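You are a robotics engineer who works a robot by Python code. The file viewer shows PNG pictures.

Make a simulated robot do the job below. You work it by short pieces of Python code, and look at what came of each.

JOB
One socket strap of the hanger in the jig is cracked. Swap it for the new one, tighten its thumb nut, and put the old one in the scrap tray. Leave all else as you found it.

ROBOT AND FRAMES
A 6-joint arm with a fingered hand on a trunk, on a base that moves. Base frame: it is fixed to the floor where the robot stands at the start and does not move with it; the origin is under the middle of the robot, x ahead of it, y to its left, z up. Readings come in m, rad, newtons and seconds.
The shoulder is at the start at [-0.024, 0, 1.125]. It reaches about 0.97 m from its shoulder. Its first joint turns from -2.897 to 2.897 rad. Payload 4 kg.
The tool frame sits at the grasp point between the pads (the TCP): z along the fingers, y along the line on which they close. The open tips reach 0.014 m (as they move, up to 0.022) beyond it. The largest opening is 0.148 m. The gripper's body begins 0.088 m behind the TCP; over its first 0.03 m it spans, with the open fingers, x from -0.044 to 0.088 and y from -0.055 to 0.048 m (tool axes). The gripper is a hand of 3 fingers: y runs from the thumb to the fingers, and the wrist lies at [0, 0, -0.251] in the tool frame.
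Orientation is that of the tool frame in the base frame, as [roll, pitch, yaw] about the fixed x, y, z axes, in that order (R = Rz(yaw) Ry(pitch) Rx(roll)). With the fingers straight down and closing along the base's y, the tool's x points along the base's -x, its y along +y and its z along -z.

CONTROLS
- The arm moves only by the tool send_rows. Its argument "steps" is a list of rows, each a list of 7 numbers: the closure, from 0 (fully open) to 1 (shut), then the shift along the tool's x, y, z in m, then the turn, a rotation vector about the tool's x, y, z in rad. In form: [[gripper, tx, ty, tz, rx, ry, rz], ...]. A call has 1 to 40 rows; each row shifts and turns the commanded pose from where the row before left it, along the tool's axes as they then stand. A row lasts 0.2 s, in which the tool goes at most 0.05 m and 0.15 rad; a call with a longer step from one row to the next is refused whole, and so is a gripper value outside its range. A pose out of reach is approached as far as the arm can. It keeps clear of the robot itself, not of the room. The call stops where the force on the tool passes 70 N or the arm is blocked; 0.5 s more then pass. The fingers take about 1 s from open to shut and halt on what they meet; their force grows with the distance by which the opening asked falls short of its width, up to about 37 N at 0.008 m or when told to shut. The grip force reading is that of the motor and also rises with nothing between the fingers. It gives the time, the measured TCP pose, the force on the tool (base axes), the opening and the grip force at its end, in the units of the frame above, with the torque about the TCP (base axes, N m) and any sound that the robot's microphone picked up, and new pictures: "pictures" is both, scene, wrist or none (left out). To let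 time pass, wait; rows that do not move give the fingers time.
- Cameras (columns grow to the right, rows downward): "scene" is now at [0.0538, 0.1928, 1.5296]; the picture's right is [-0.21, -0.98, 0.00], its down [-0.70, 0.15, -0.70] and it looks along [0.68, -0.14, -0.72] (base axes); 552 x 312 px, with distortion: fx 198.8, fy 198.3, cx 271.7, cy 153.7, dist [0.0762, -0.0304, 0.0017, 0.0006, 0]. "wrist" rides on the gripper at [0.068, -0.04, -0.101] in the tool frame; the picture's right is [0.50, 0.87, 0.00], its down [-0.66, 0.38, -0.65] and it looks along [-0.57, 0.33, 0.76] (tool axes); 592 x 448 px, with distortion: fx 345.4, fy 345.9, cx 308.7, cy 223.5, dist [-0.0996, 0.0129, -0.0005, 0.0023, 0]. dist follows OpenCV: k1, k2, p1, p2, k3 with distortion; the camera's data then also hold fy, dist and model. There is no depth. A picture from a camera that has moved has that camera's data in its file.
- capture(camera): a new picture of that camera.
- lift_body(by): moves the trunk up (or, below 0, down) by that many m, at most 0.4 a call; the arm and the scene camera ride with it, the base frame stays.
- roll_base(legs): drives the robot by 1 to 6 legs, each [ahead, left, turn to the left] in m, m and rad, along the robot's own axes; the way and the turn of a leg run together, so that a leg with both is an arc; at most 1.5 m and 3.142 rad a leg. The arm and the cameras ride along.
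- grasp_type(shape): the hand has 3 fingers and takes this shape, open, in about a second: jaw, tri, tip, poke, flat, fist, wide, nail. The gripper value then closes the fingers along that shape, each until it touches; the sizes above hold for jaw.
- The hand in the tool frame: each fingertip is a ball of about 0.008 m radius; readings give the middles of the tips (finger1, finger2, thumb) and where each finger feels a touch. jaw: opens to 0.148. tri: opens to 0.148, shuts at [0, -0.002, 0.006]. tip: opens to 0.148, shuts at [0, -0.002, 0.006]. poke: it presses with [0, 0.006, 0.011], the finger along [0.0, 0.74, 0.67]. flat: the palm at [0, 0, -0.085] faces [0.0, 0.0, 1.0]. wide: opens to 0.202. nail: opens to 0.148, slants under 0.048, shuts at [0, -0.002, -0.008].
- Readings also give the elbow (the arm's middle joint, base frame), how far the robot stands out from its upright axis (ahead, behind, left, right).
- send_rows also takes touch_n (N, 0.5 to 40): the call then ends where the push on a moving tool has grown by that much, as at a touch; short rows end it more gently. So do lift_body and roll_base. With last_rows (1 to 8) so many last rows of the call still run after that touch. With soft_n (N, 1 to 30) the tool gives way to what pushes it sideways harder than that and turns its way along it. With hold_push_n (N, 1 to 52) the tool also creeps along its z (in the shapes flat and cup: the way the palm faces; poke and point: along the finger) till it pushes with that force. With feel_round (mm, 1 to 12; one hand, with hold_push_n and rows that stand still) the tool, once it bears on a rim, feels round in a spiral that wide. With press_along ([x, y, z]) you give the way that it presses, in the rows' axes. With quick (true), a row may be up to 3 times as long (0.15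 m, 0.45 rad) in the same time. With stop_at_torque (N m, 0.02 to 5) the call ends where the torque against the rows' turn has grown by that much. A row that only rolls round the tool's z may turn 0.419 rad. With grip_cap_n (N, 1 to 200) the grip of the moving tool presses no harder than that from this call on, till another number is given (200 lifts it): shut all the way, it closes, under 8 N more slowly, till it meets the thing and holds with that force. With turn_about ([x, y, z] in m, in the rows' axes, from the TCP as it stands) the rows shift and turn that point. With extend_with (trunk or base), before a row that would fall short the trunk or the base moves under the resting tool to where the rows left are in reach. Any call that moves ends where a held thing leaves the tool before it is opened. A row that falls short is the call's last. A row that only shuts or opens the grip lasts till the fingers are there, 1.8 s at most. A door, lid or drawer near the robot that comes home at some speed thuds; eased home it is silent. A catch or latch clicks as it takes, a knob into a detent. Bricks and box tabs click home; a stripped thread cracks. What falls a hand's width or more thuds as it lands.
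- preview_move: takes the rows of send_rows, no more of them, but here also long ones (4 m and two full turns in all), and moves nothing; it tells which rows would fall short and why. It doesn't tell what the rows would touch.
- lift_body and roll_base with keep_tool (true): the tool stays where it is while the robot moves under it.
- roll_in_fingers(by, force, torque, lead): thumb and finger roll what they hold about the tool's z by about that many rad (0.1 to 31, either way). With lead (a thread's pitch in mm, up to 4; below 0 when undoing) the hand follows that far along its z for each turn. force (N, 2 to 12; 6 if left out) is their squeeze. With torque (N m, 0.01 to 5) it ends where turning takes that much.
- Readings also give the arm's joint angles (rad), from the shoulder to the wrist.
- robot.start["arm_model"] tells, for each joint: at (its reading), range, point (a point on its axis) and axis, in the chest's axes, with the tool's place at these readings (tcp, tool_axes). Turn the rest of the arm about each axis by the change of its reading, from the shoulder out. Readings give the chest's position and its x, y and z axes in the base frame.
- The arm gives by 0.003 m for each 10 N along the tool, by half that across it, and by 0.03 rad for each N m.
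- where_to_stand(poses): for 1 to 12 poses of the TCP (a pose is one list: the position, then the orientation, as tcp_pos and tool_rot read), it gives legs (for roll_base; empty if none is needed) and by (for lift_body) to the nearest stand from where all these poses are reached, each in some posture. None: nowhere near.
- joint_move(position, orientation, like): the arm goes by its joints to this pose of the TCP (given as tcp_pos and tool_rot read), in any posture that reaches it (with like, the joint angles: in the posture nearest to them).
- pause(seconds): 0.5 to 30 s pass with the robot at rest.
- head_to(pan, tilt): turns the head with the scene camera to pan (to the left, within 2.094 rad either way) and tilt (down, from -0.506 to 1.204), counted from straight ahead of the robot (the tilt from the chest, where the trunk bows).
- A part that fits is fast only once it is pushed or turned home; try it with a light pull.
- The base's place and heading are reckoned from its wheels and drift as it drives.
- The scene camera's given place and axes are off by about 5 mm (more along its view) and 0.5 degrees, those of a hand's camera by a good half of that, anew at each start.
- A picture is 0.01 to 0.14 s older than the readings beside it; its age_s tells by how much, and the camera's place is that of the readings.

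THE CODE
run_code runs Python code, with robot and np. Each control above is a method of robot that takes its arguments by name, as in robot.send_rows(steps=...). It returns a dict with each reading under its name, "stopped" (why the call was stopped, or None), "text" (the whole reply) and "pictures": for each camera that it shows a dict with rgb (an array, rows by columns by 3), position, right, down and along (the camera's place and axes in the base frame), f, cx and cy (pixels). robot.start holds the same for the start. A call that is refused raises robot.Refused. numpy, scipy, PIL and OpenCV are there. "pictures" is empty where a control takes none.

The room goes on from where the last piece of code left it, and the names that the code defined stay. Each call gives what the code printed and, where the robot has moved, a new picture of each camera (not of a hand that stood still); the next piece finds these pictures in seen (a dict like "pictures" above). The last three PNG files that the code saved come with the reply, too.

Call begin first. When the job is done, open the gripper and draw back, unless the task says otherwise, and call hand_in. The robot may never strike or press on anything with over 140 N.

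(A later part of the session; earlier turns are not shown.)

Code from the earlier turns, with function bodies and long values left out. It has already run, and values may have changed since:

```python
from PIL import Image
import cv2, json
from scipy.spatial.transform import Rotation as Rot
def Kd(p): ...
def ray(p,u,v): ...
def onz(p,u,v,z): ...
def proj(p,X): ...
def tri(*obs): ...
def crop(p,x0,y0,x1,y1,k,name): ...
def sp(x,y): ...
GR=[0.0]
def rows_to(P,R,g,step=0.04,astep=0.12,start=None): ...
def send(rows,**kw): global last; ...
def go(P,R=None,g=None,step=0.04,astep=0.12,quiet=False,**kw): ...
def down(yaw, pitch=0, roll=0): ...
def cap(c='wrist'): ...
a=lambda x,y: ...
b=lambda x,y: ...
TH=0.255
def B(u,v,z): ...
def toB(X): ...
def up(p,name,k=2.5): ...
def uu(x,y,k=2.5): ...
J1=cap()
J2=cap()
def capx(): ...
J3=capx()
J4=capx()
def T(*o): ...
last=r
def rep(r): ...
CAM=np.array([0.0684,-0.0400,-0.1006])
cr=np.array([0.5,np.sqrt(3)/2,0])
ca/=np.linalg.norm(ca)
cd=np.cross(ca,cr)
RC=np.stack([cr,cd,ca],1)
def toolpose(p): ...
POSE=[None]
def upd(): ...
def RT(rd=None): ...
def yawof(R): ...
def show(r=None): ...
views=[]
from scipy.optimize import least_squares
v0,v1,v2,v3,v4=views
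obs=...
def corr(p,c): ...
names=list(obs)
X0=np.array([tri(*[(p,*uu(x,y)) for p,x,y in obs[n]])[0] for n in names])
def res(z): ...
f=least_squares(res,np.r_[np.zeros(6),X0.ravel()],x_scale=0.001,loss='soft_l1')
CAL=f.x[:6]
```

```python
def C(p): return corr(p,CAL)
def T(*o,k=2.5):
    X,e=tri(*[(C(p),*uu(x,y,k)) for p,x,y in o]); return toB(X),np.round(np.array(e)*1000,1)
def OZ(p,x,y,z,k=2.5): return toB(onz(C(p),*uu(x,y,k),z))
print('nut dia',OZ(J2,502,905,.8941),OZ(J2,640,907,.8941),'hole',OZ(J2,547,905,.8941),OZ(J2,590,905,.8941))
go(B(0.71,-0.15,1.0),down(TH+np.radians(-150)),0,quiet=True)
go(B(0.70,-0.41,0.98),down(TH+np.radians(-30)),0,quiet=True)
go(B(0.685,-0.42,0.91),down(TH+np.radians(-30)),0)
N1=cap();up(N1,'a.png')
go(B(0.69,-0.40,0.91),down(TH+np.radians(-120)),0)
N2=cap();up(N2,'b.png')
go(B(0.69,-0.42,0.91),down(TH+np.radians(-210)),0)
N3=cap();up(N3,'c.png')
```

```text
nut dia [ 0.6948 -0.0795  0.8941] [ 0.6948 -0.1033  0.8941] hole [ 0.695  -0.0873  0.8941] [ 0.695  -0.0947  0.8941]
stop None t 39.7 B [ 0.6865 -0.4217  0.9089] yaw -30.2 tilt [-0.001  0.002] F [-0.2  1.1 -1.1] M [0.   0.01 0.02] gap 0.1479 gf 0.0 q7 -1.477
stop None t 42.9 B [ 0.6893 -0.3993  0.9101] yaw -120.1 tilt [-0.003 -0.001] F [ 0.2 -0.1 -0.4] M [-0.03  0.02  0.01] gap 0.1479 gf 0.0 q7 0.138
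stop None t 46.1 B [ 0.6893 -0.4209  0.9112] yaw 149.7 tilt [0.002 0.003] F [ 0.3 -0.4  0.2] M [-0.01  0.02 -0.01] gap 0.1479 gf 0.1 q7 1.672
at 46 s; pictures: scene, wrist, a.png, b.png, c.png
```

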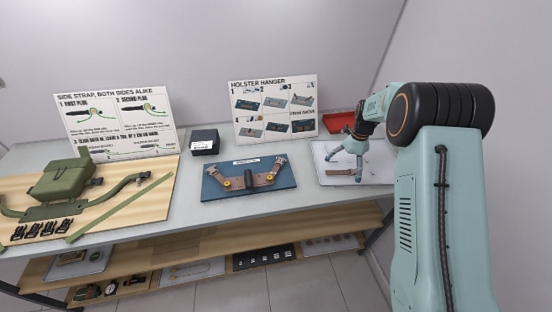

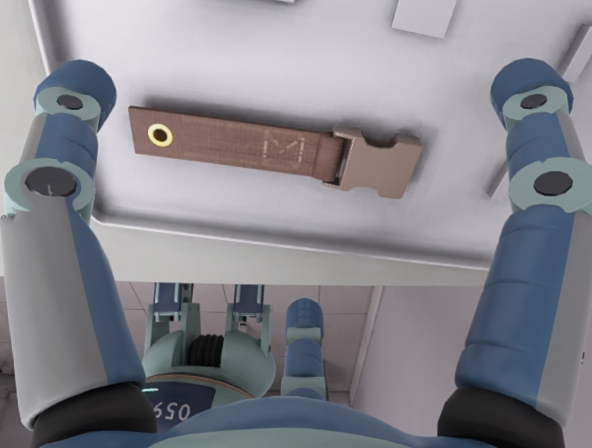

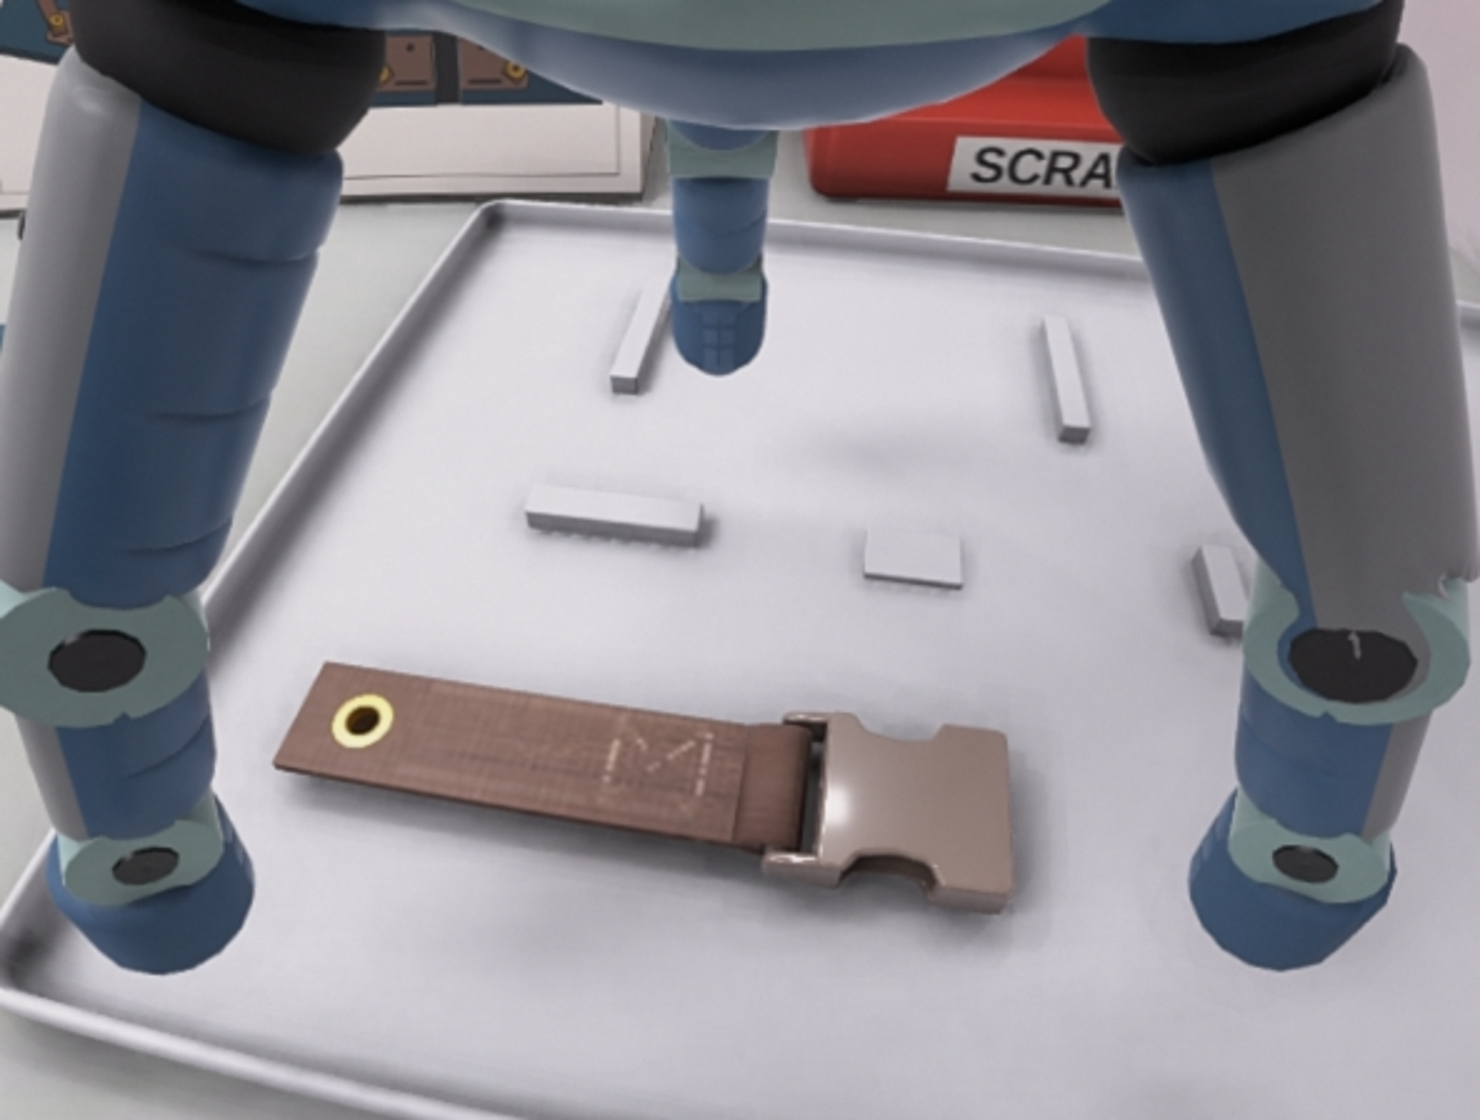

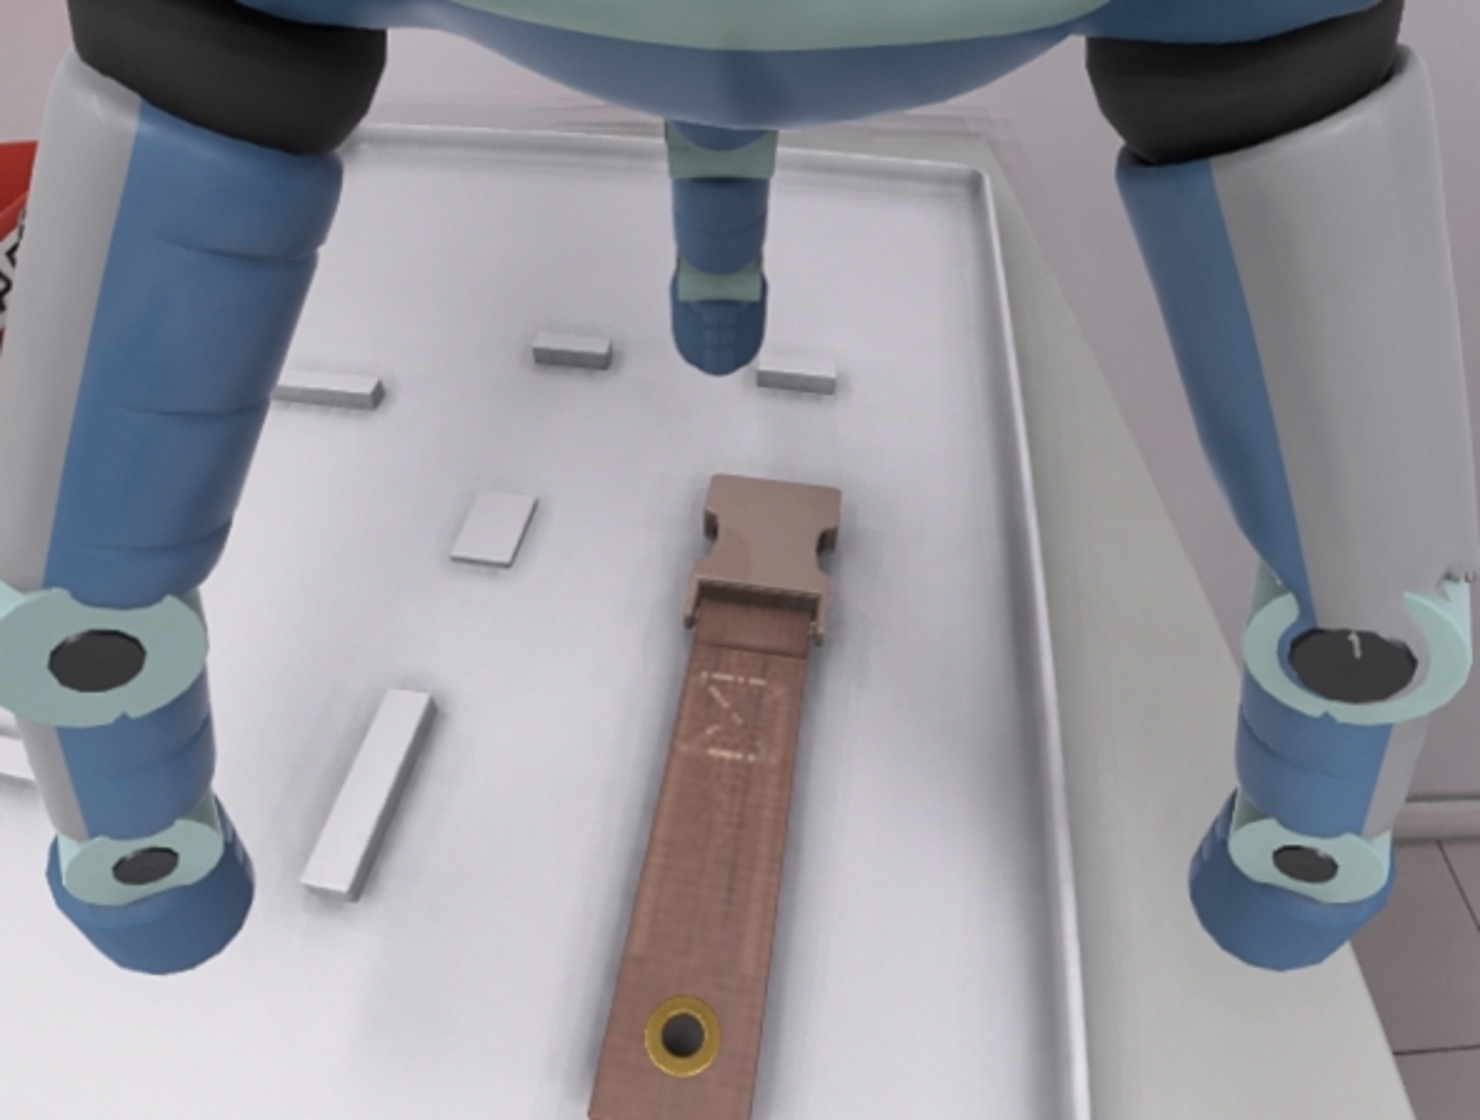

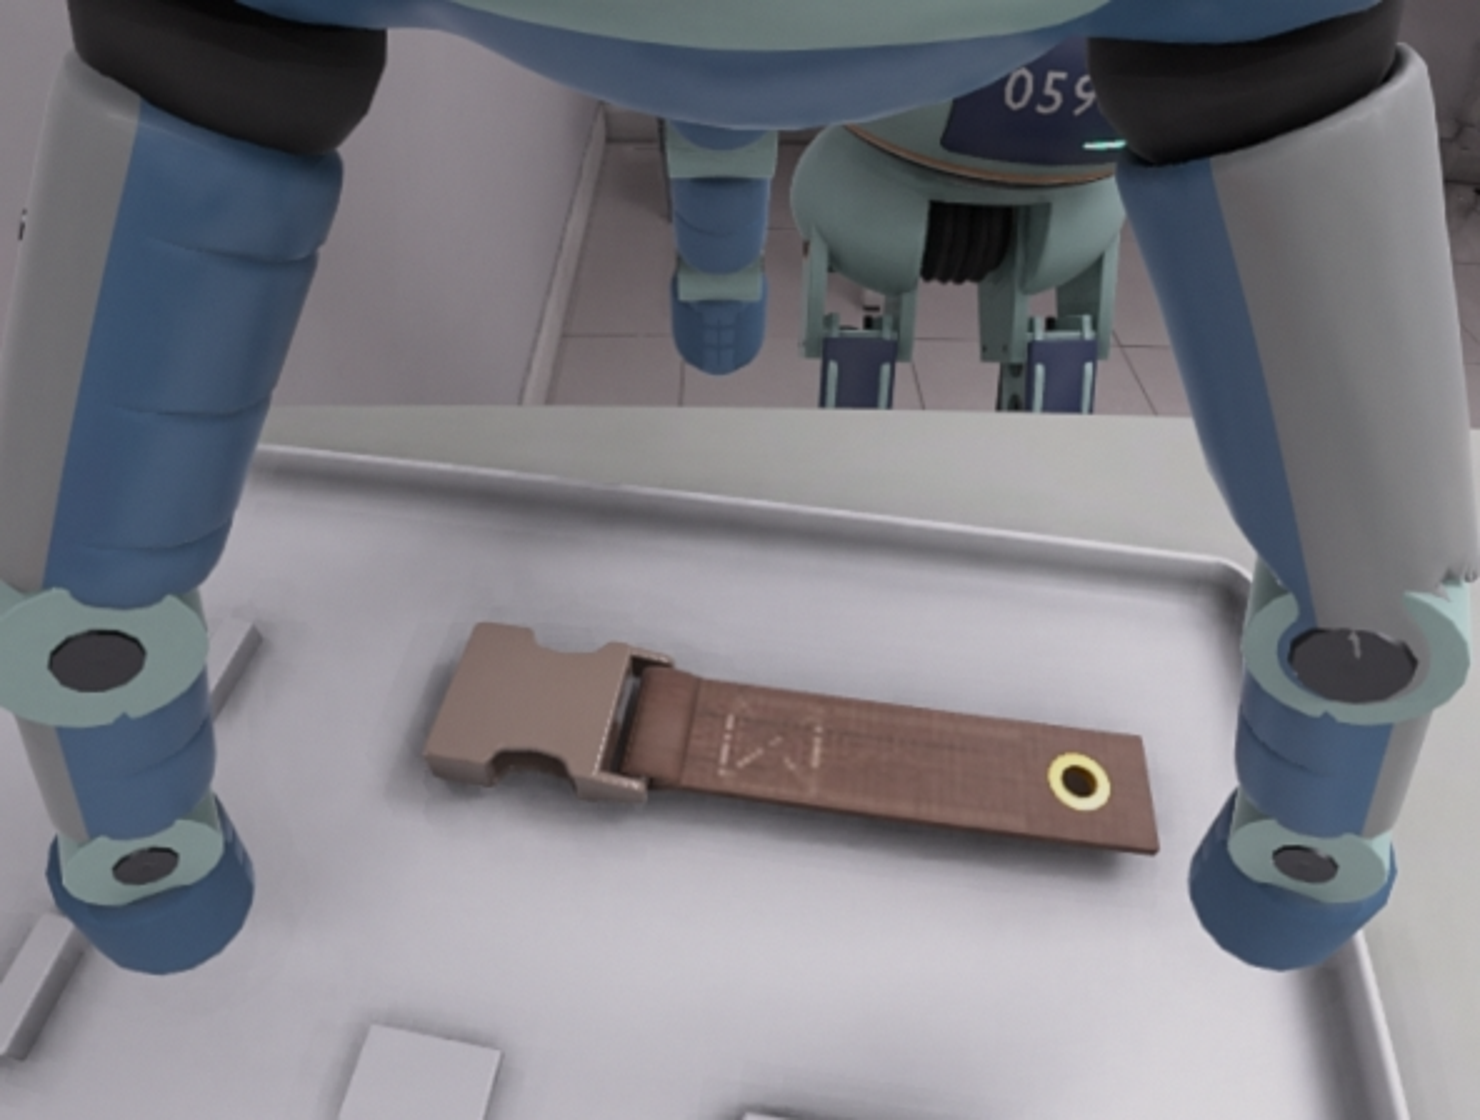

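```python
print('eye',T((N1,362,720),(N2,682,1036),(N3,1079,781)))
print('end far',T((N1,326,662),(N3,1158,851)))
print('end near',T((N1,275,765),(N3,1142,736)))
print('sock far',T((N1,1006,731),(N2,713,475),(N3,426,752)))
print('sock near',T((N1,1013,893),(N2,841,488),(N3,478,623)))
print('loop far',T((N1,750,725),(N2,695,645),(N3,682,785)))
print('loop near',T((N1,733,840),(N2,807,657),(N3,699,677)))
print('pad',T((N1,865,575),(N2,510,564),(N3,500,1050)),T((N1,962,583),(N2,537,495),(N3,373,1024)))
print('eye dia',OZ(N2,645,1036,.8615),OZ(N2,720,1036,.8615),OZ(N2,661,1035,.8615),OZ(N2,704,1035,.8615))
go(B(0.69,-0.35,0.98),down(TH+np.radians(-120)),0)
for sh in ('jaw','tip','nail'):
    r=robot.grasp_type(shape=sh);last=r
    for g in (0.0,0.5,0.65,0.7,0.75,0.8,0.85,0.9):
        r=send([[g,0,0,0,0,0,0]])
        print(sh,g,r['finger_gap'],r['grasp_force'],r['fingertips'])
    if sh!='jaw': up(cap(),sh+'.png')
```

```text
eye (array([ 0.6949, -0.3504,  0.8651]), array([0.1, 0.4, 0.4]))
end far (array([ 0.709 , -0.3389,  0.8646]), array([0.1, 0.1]))
end near (array([ 0.6849, -0.3347,  0.8645]), array([0.4, 0.4]))
sock far (array([ 0.6892, -0.4769,  0.8681]), array([0.6, 0.9, 0.6]))
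sock near (array([ 0.6579, -0.4717,  0.868 ]), array([0.2, 0.5, 0.4]))
loop far (array([ 0.6937, -0.4277,  0.8642]), array([0.5, 0.4, 0.3]))
loop near (array([ 0.6698, -0.4241,  0.8648]), array([0.2, 0.5, 0.5]))
pad (array([ 0.739 , -0.4576,  0.8562]), array([0.1, 0.4, 0.4])) (array([ 0.7353, -0.4801,  0.8573]), array([0. , 0.1, 0.1]))
eye dia [ 0.7014 -0.351   0.8615] [ 0.6892 -0.351   0.8615] [ 0.6988 -0.3512  0.8615] [ 0.6918 -0.3511  0.8615]
stop None t 49.2 B [ 0.6917 -0.3487  0.9803] yaw -119.8 tilt [-0.001 -0.005] F [ 0.  -0.2 -0.7] M [-0.   -0.01  0.  ] gap 0.1479 gf 0.1 q7 0.227
jaw 0.0 0.1479 0.0 [[0.0711, 0.0412, 0.0061], [-0.072, 0.0413, 0.006], [0.0006, -0.0813, 0.0065]]
jaw 0.5 0.0736 0.1 [[0.0379, 0.0218, 0.0068], [-0.0382, 0.0215, 0.0068], [-0.0002, -0.045, 0.0055]]
jaw 0.65 0.0497 0.0 [[0.0288, 0.0172, 0.0049], [-0.0289, 0.0175, 0.0055], [-0.0011, -0.033, 0.0067]]
jaw 0.7 0.044 0.1 [[0.0254, 0.0144, 0.0057], [-0.025, 0.0141, 0.0051], [-0.0004, -0.0289, 0.0052]]
jaw 0.75 0.0366 0.1 [[0.0207, 0.012, 0.0047], [-0.0208, 0.0124, 0.0056], [-0.0003, -0.0251, 0.0063]]
jaw 0.8 0.0294 0.1 [[0.0184, 0.0104, 0.0045], [-0.0183, 0.01, 0.0057], [-0.0002, -0.0221, 0.0061]]
jaw 0.85 0.022 0.0 [[0.0136, 0.0081, 0.0046], [-0.0141, 0.0082, 0.0045], [-0.0004, -0.0166, 0.0055]]
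jaw 0.9 0.0152 0.0 [[0.0113, 0.0065, 0.0052], [-0.011, 0.0061, 0.0054], [0.0, -0.0142, 0.0054]]
tip 0.0 0.1478 0.0 [[0.071, 0.0414, 0.0058], [-0.071, 0.0402, 0.0062], [-0.0006, -0.0819, 0.0058]]
tip 0.5 0.0734 0.1 [[0.0382, 0.0217, 0.0053], [-0.0387, 0.0221, 0.0062], [0.0004, -0.0456, 0.0061]]
tip 0.65 0.0524 0.1 [[0.0294, 0.0168, 0.0063], [-0.0293, 0.0169, 0.0068], [-0.0005, -0.0346, 0.0063]]
tip 0.7 0.0431 0.1 [[0.0251, 0.0136, 0.0052], [-0.0244, 0.0143, 0.0052], [-0.0002, -0.029, 0.0053]]
tip 0.75 0.0366 0.0 [[0.0211, 0.0115, 0.0049], [-0.0205, 0.0122, 0.0048], [-0.0002, -0.024, 0.0046]]
tip 0.8 0.0272 0.1 [[0.0194, 0.0097, 0.0058], [-0.0184, 0.0107, 0.0058], [0.0001, -0.0214, 0.0063]]
tip 0.85 0.0229 0.1 [[0.0136, 0.008, 0.0039], [-0.0142, 0.0077, 0.0051], [-0.0008, -0.0182, 0.004]]
tip 0.9 0.0129 0.1 [[0.0115, 0.0058, 0.0052], [-0.011, 0.0069, 0.0046], [0.0004, -0.0136, 0.0065]]
nail 0.0 0.1462 0.2 [[0.0711, 0.0411, 0.0065], [-0.0714, 0.041, 0.0058], [-0.0007, -0.0819, 0.0064]]
nail 0.5 0.0719 0.1 [[0.0374, 0.0222, 0.0061], [-0.0374, 0.0221, 0.006], [0.0001, -0.0442, 0.0059]]
nail 0.65 0.0506 0.0 [[0.0287, 0.0165, -0.0057], [-0.0286, 0.0159, -0.0061], [0.0001, -0.0347, -0.0052]]
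nail 0.7 0.0461 0.0 [[0.025, 0.0145, -0.0083], [-0.0248, 0.014, -0.008], [-0.0005, -0.0288, -0.0089]]
nail 0.75 0.0369 0.0 [[0.0232, 0.0124, -0.0079], [-0.0228, 0.0128, -0.0079], [0.0002, -0.027, -0.0084]]
nail 0.8 0.0286 0.1 [[0.0198, 0.0117, -0.0094], [-0.02, 0.0116, -0.0078], [0.0003, -0.0231, -0.0075]]
nail 0.85 0.021 0.0 [[0.0165, 0.0092, -0.0079], [-0.0153, 0.0084, -0.0084], [0.0, -0.0198, -0.0074]]
nail 0.9 0.0135 0.1 [[0.0121, 0.0068, -0.0095], [-0.0129, 0.0065, -0.01], [0.0, -0.0135, -0.0082]]
at 78 s; pictures: scene, wrist, tip.png, nail.png
```

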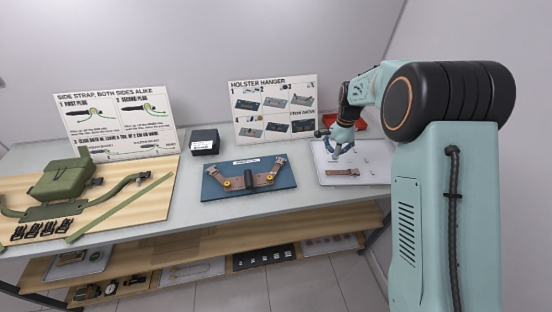

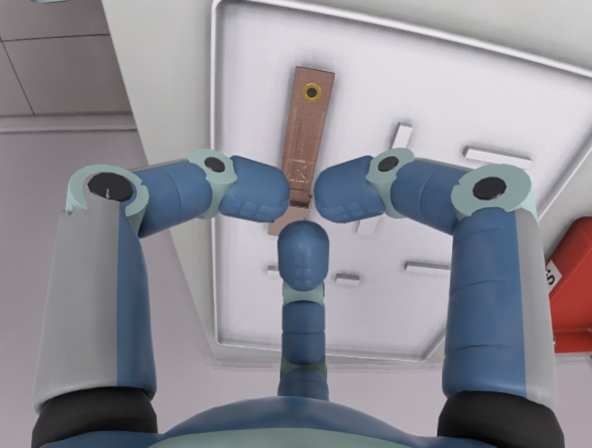

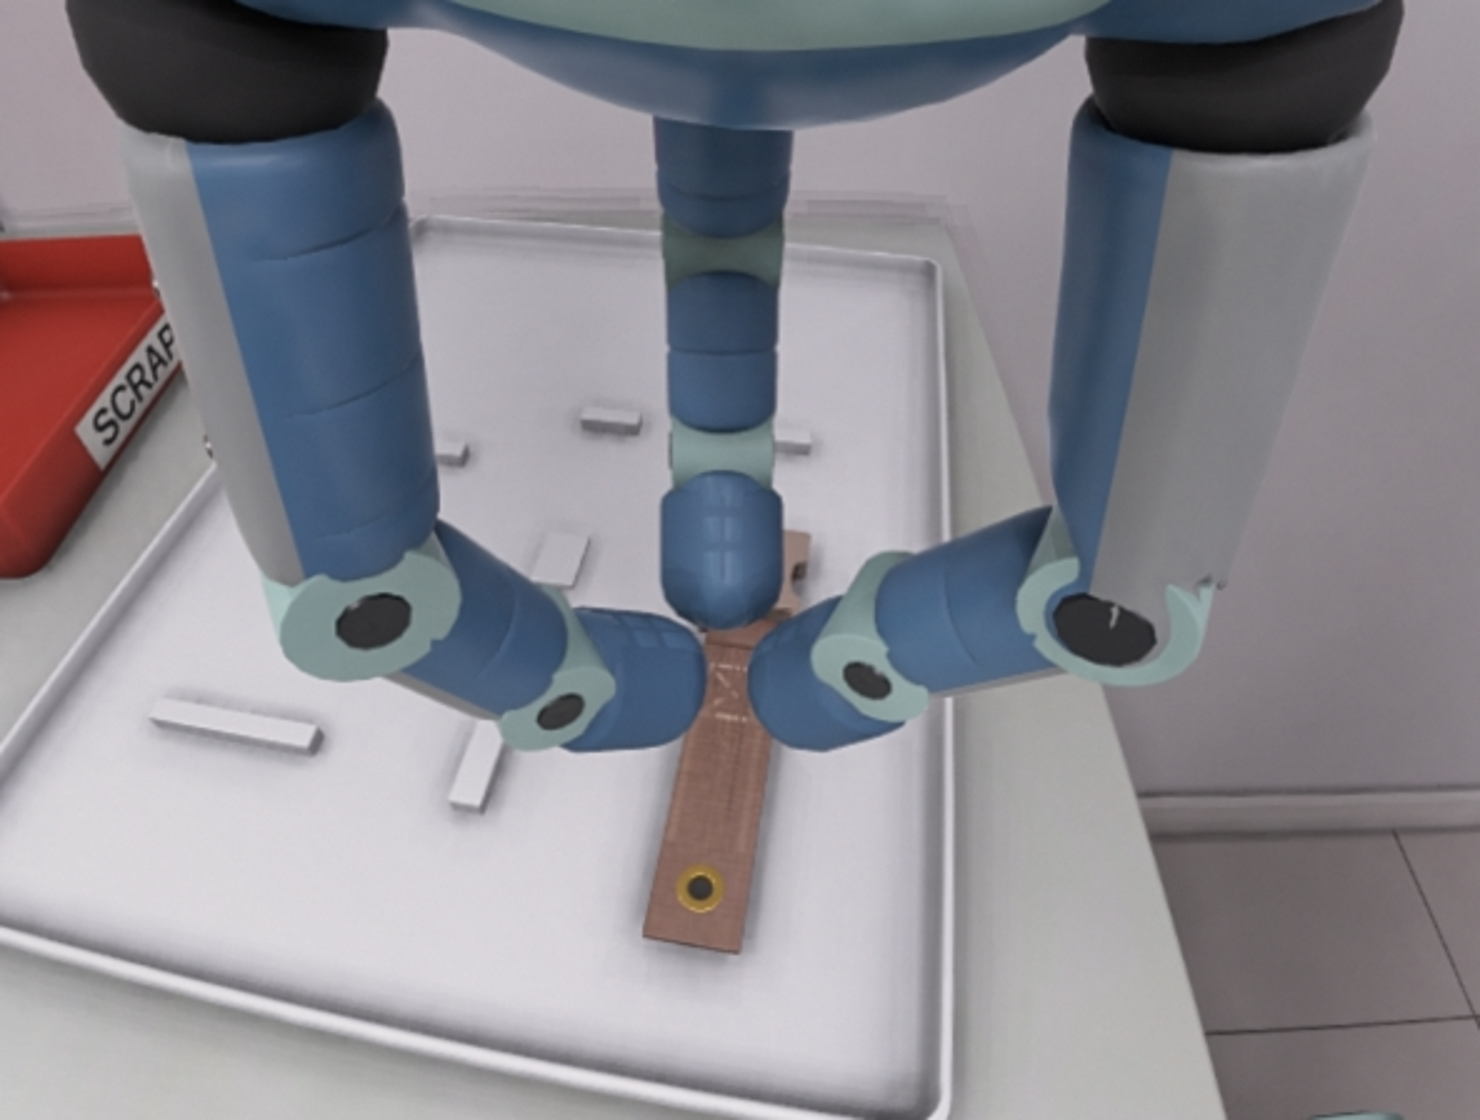

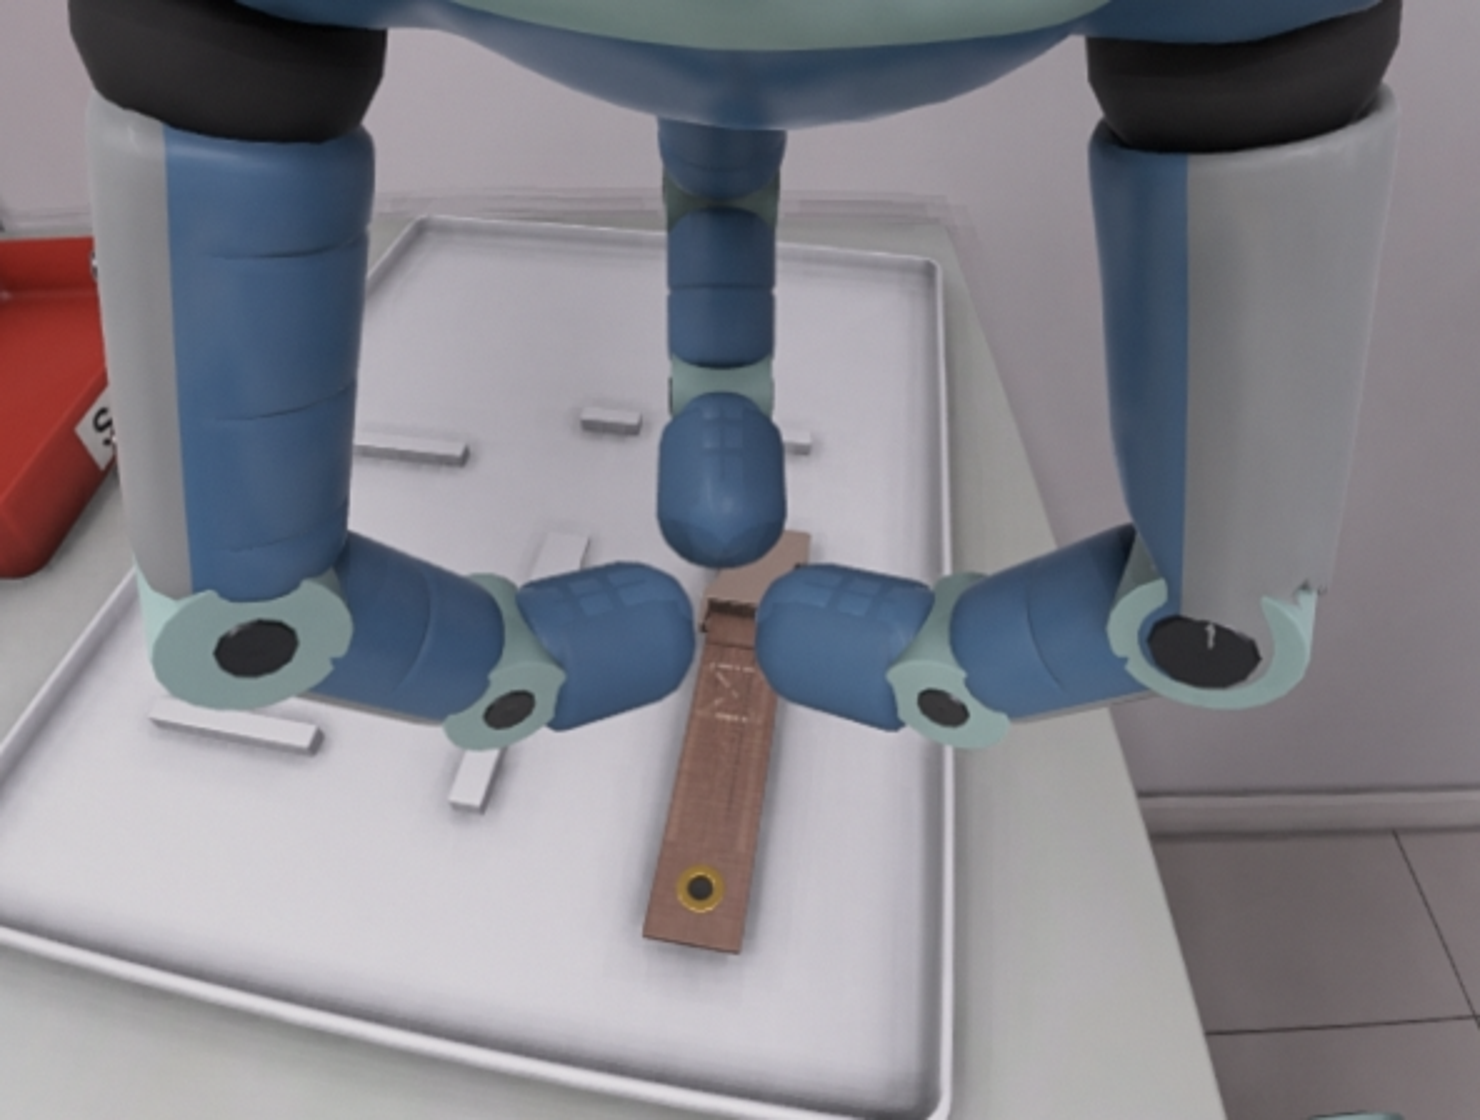

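```python
def D(yaw): return down(TH+np.radians(yaw))
def fine(Pb,R,g=None,tol=0.0004,n=4,gain=0.8,**kw):
    g=GR[0] if g is None else g
    P=B(*Pb)
    for i in range(n):
        p0,R0=RT(); e=P-p0; rv=(R0.inv()*R).as_rotvec()
        if np.linalg.norm(e)<tol and np.linalg.norm(rv)<0.004: break
        send([[g,*map(float,R0.inv().apply(e*gain)),*map(float,rv*gain)],[g,0,0,0,0,0,0],[g,0,0,0,0,0,0]],**kw)
    show()
last=robot.grasp_type(shape='tip');GR[0]=0
NUT=np.array([0.695,-0.0915,0.8941])
go(B(0.695,-0.0915,0.97),D(-90),0.72)
go(B(0.695,-0.0915,0.92),D(-90),0.72)
fine((0.695,-0.0915,0.92),D(-90))
p=cap();up(p,'a.png')
def mark(p,pts,name,box=None,k=2.5):
    im=Image.fromarray(p['rgb'][::-1,::-1]).resize((int(592*k),int(448*k)),Image.BICUBIC)
    a=np.array(im)
    for X in pts:
        u,v=proj(C(p),X)[0]; x=(591-u+.5)*k-.5;y=(447-v+.5)*k-.5
        cv2.drawMarker(a,(int(round(x)),int(round(y))),(0,255,0),cv2.MARKER_CROSS,10,1)
    if box: a=a[int(box[1]*k/2.5):int(box[3]*k/2.5),int(box[0]*k/2.5):int(box[2]*k/2.5)]
    Image.fromarray(a).save(name)
P,R=RT()
mark(p,[B(*NUT)]+[P+R.apply(t) for t in last['fingertips']],'a.png')
```

```text
stop None t 80.9 B [ 0.6912 -0.0931  0.9699] yaw -90.0 tilt [ 0.006 -0.002] F [-0.3  0.6  0.7] M [ 0.    0.01 -0.01] gap 0.0455 gf 3.7 q7 0.208
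stop None t 81.9 B [ 0.692 -0.09   0.921] yaw -89.6 tilt [-0.004  0.004] F [ 0.3  0.7 -0.4] M [0.01 0.02 0.  ] gap 0.0424 gf 0.0 q7 0.199
stop None t 84.6 B [ 0.6951 -0.0915  0.9207] yaw -90.1 tilt [-0.004  0.002] F [-0.1  0.5  0.5] M [-0.01 -0.02  0.  ] gap 0.0424 gf 0.1 q7 0.201
at 85 s; pictures: scene, wrist, a.png
```

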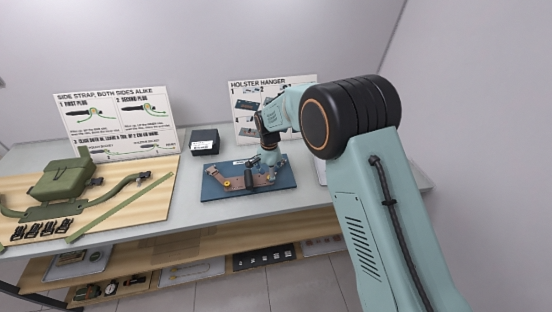

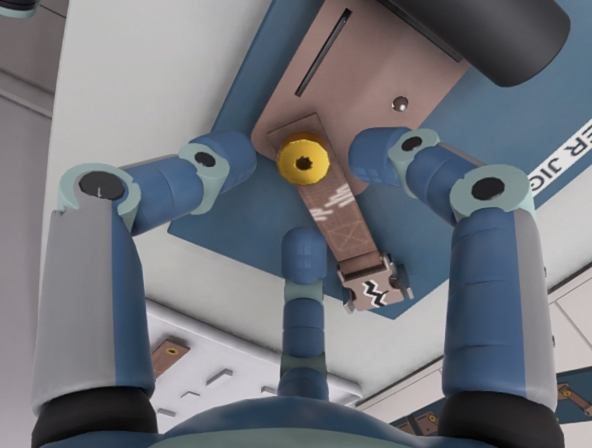

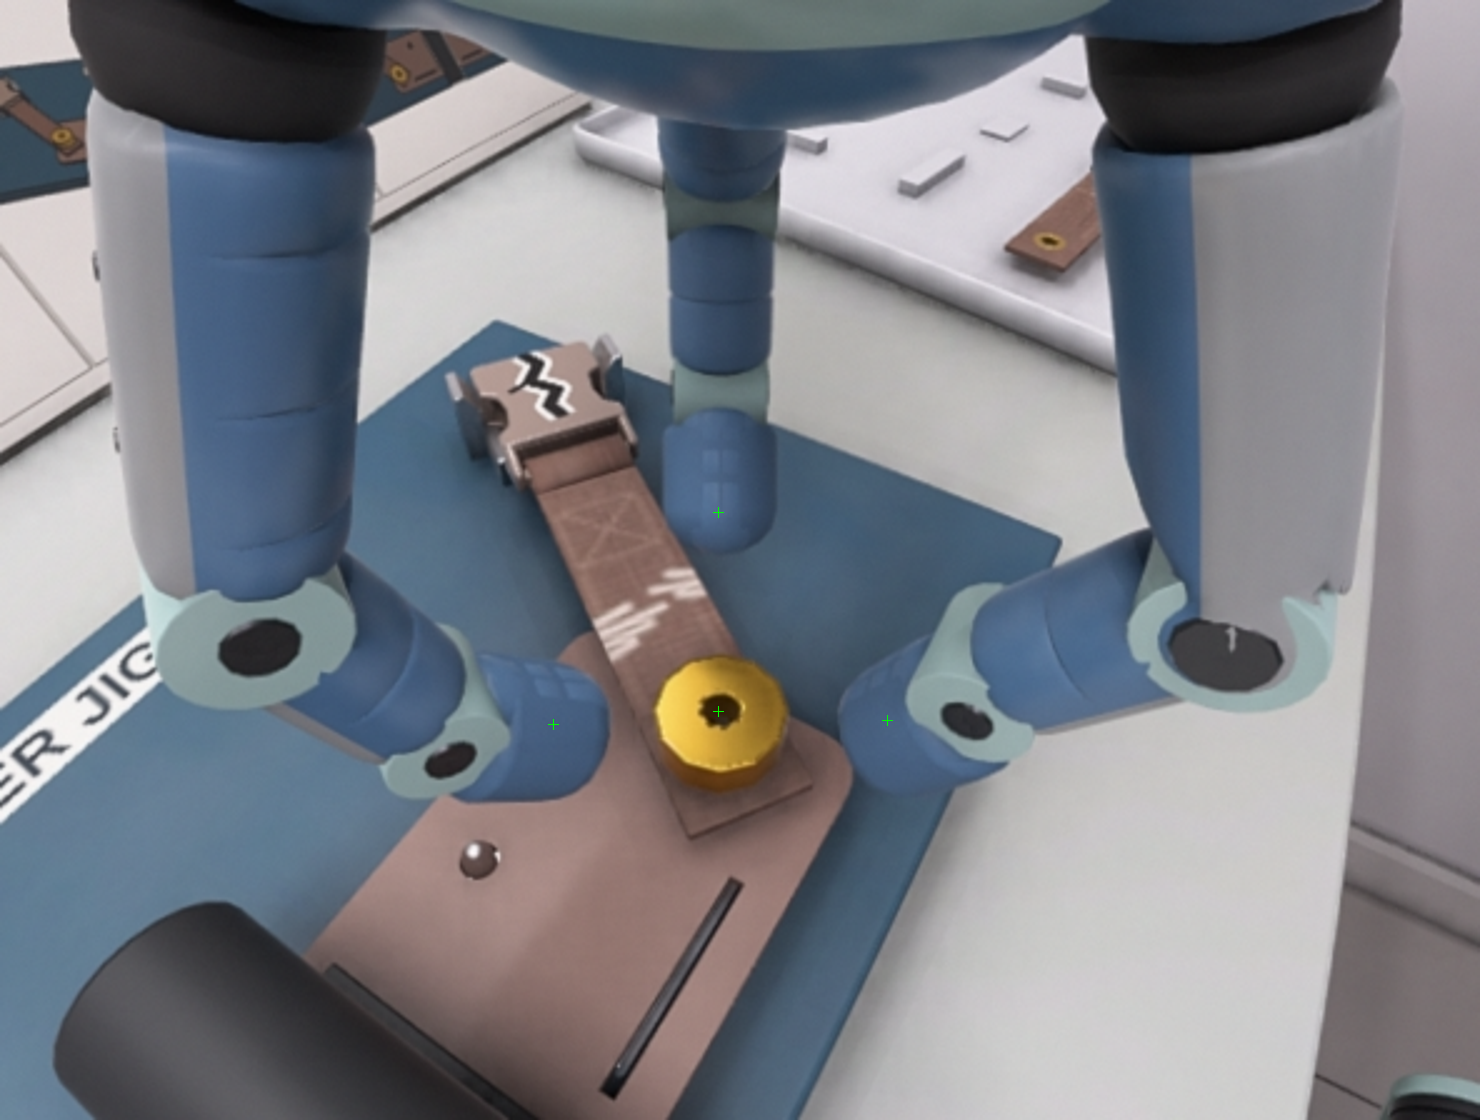

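```python
send([[0.95,0,0,0,0,0,0]]*2);show();print(last['fingertips'])
r=send([[0.95,0,0,0.001,0,0,0]]*18,touch_n=2);show();print(r['text'])
```

```text
stop None t 86.3 B [ 0.6951 -0.0915  0.9206] yaw -90.1 tilt [-0.004  0.002] F [-0.8 -0.3  0.7] M [-0.05  0.   -0.03] gap 0.0095 gf 13.4 q7 0.202
[[0.0045, 0.0028, 0.0029], [-0.0065, 0.0025, 0.0034], [0.0, -0.0078, 0.0024]]
stop stopped in row 13: the force on the tool changed by as much as was asked; the commanded pose now lies on the row's line, as far along as the tool got t 89.5 B [ 0.6964 -0.0898  0.9102] yaw -90.0 tilt [-0.004  0.002] F [ 0.  -0.6  0.7] M [-0.01 -0.03  0.  ] gap 0.0072 gf 0.0 q7 0.202
time: 89.5
tcp_pos: [0.6974, 0.0874, 0.9087]
tool_rot: [-3.137, -0.002, 1.826]
wrist_force: [0.2, -0.6, 0.7]
moment: [0.0, -0.03, 0.0]
finger_gap: 0.0072
grasp_force: 0.0
shape: tip
fingertips: [[0.0107, 0.0053, 0.0063], [-0.0093, 0.0054, 0.0055], [0.0005, -0.0117, 0.0056]]
touch: [-, -, [0.0003, -0.0132, 0.0149]]
joint angles: [-0.173, 0.656, 0.0, 1.513, -0.026, 0.843, 0.202]
elbow: [0.4457, -0.0379, 1.3643]
joints allow a turn about the tool's z of: [2.793, -3.142]
trunk travel left (down, up): [-0.275, 0.042]
robot x, y, heading: [0.1995, -0.1461, 0.268]
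stands out: [0.595, 0.278, 0.349, 0.26]
chest position: [0.1475, -0.1638, 1.1281]
chest axes: [[0.9559, 0.2622, -0.1322], [-0.2645, 0.9644, 0.0], [0.1275, 0.035, 0.9912]]
head pan, tilt: [-0.208, 0.798]
stopped in row 13: the force on the tool changed by as much as was asked; the commanded pose now lies on the row's line, as far along as the tool got
at 89 s; pictures: scene, wrist
```

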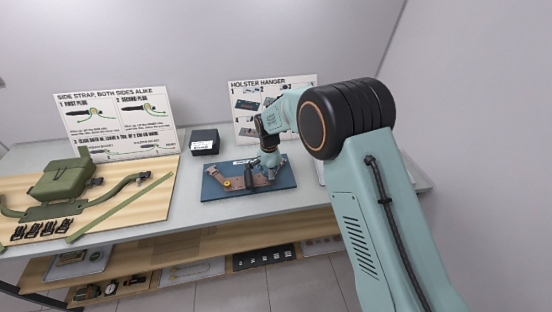

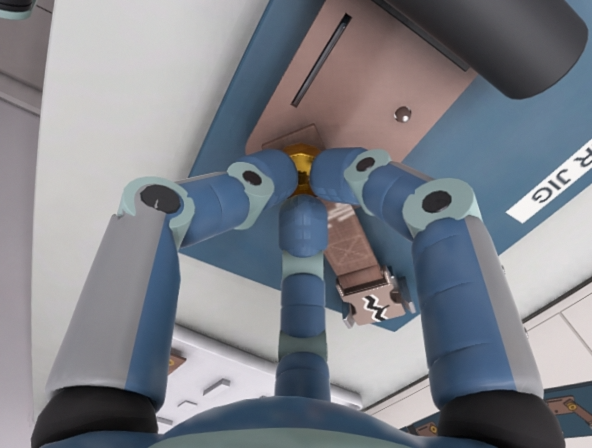

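```python
go(B(0.695,-0.0915,0.918),D(-90),0.95,quiet=True)
send([[0.76,0,0,0,0,0,0]]*3)
go(B(0.695,-0.0915,0.904),D(-90),0.76,step=0.004,touch_n=4)
fine((0.695,-0.0915,0.901),D(-90))
go(B(0.695,-0.0915,0.898),D(-90),0.76,step=0.001,touch_n=4)
fine((0.695,-0.0915,0.898),D(-90))
up(cap(),'a.png')
r=send([[1,0,0,0,0,0,0]]*4,grip_cap_n=6);show();print(r['text'])
up(cap(),'b.png')
```

```text
stop None t 93.1 B [ 0.696  -0.0912  0.9026] yaw -90.0 tilt [0.003 0.001] F [-0.9  0.3  0.2] M [ 0.01 -0.    0.  ] gap 0.0354 gf 0.0 q7 0.208
stop None t 95.9 B [ 0.6935 -0.092   0.9016] yaw -90.2 tilt [0.001 0.001] F [-0.1 -0.9 -0.1] M [0.01 0.01 0.  ] gap 0.0354 gf 0.2 q7 0.209
stop None t 97.0 B [ 0.6967 -0.0905  0.8995] yaw -90.2 tilt [-0.     0.003] F [-0.3 -0.   1.1] M [ 0.01 -0.    0.04] gap 0.0354 gf 0.1 q7 0.211
stop None t 99.7 B [ 0.6938 -0.0924  0.8987] yaw -90.2 tilt [-0.006  0.002] F [-0.4  0.3  0.5] M [0.01 0.01 0.  ] gap 0.0354 gf 0.0 q7 0.204
stop None t 101.6 B [ 0.6937 -0.0923  0.8986] yaw -90.2 tilt [-0.007  0.003] F [-1.1  1.4  0.5] M [0.   0.01 0.  ] gap 0.0185 gf 4.0 q7 0.204
time: 101.6
tcp_pos: [0.6939, 0.0881, 0.8982]
tool_rot: [-3.137, -0.002, 1.824]
wrist_force: [-1.4, 1.1, 0.5]
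mean force: [-0.36, 0.17, 0.3]
moment: [0.0, 0.01, 0.0]
finger_gap: 0.0185
grasp_force: 4.0
shape: tip
fingertips: [[0.015, 0.0073, 0.0058], [-0.0161, 0.0095, 0.0049], [-0.0002, -0.0162, 0.0057]]
touch: [[0.0081, 0.0065, 0.0067], [-0.0113, 0.0067, 0.0051], [-0.0015, -0.012, 0.0061]]
joint angles: [-0.173, 0.674, 0.0, 1.522, -0.028, 0.82, 0.204]
elbow: [0.449, -0.0361, 1.3579]
joints allow a turn about the tool's z of: [2.793, -3.142]
trunk travel left (down, up): [-0.275, 0.042]
robot x, y, heading: [0.1995, -0.1461, 0.268]
stands out: [0.594, 0.278, 0.349, 0.26]
chest position: [0.1475, -0.1638, 1.1281]
chest axes: [[0.9559, 0.2622, -0.1322], [-0.2645, 0.9644, -0.0001], [0.1275, 0.035, 0.9912]]
head pan, tilt: [-0.208, 0.798]
at 102 s; pictures: scene, wrist, a.png, b.png
```

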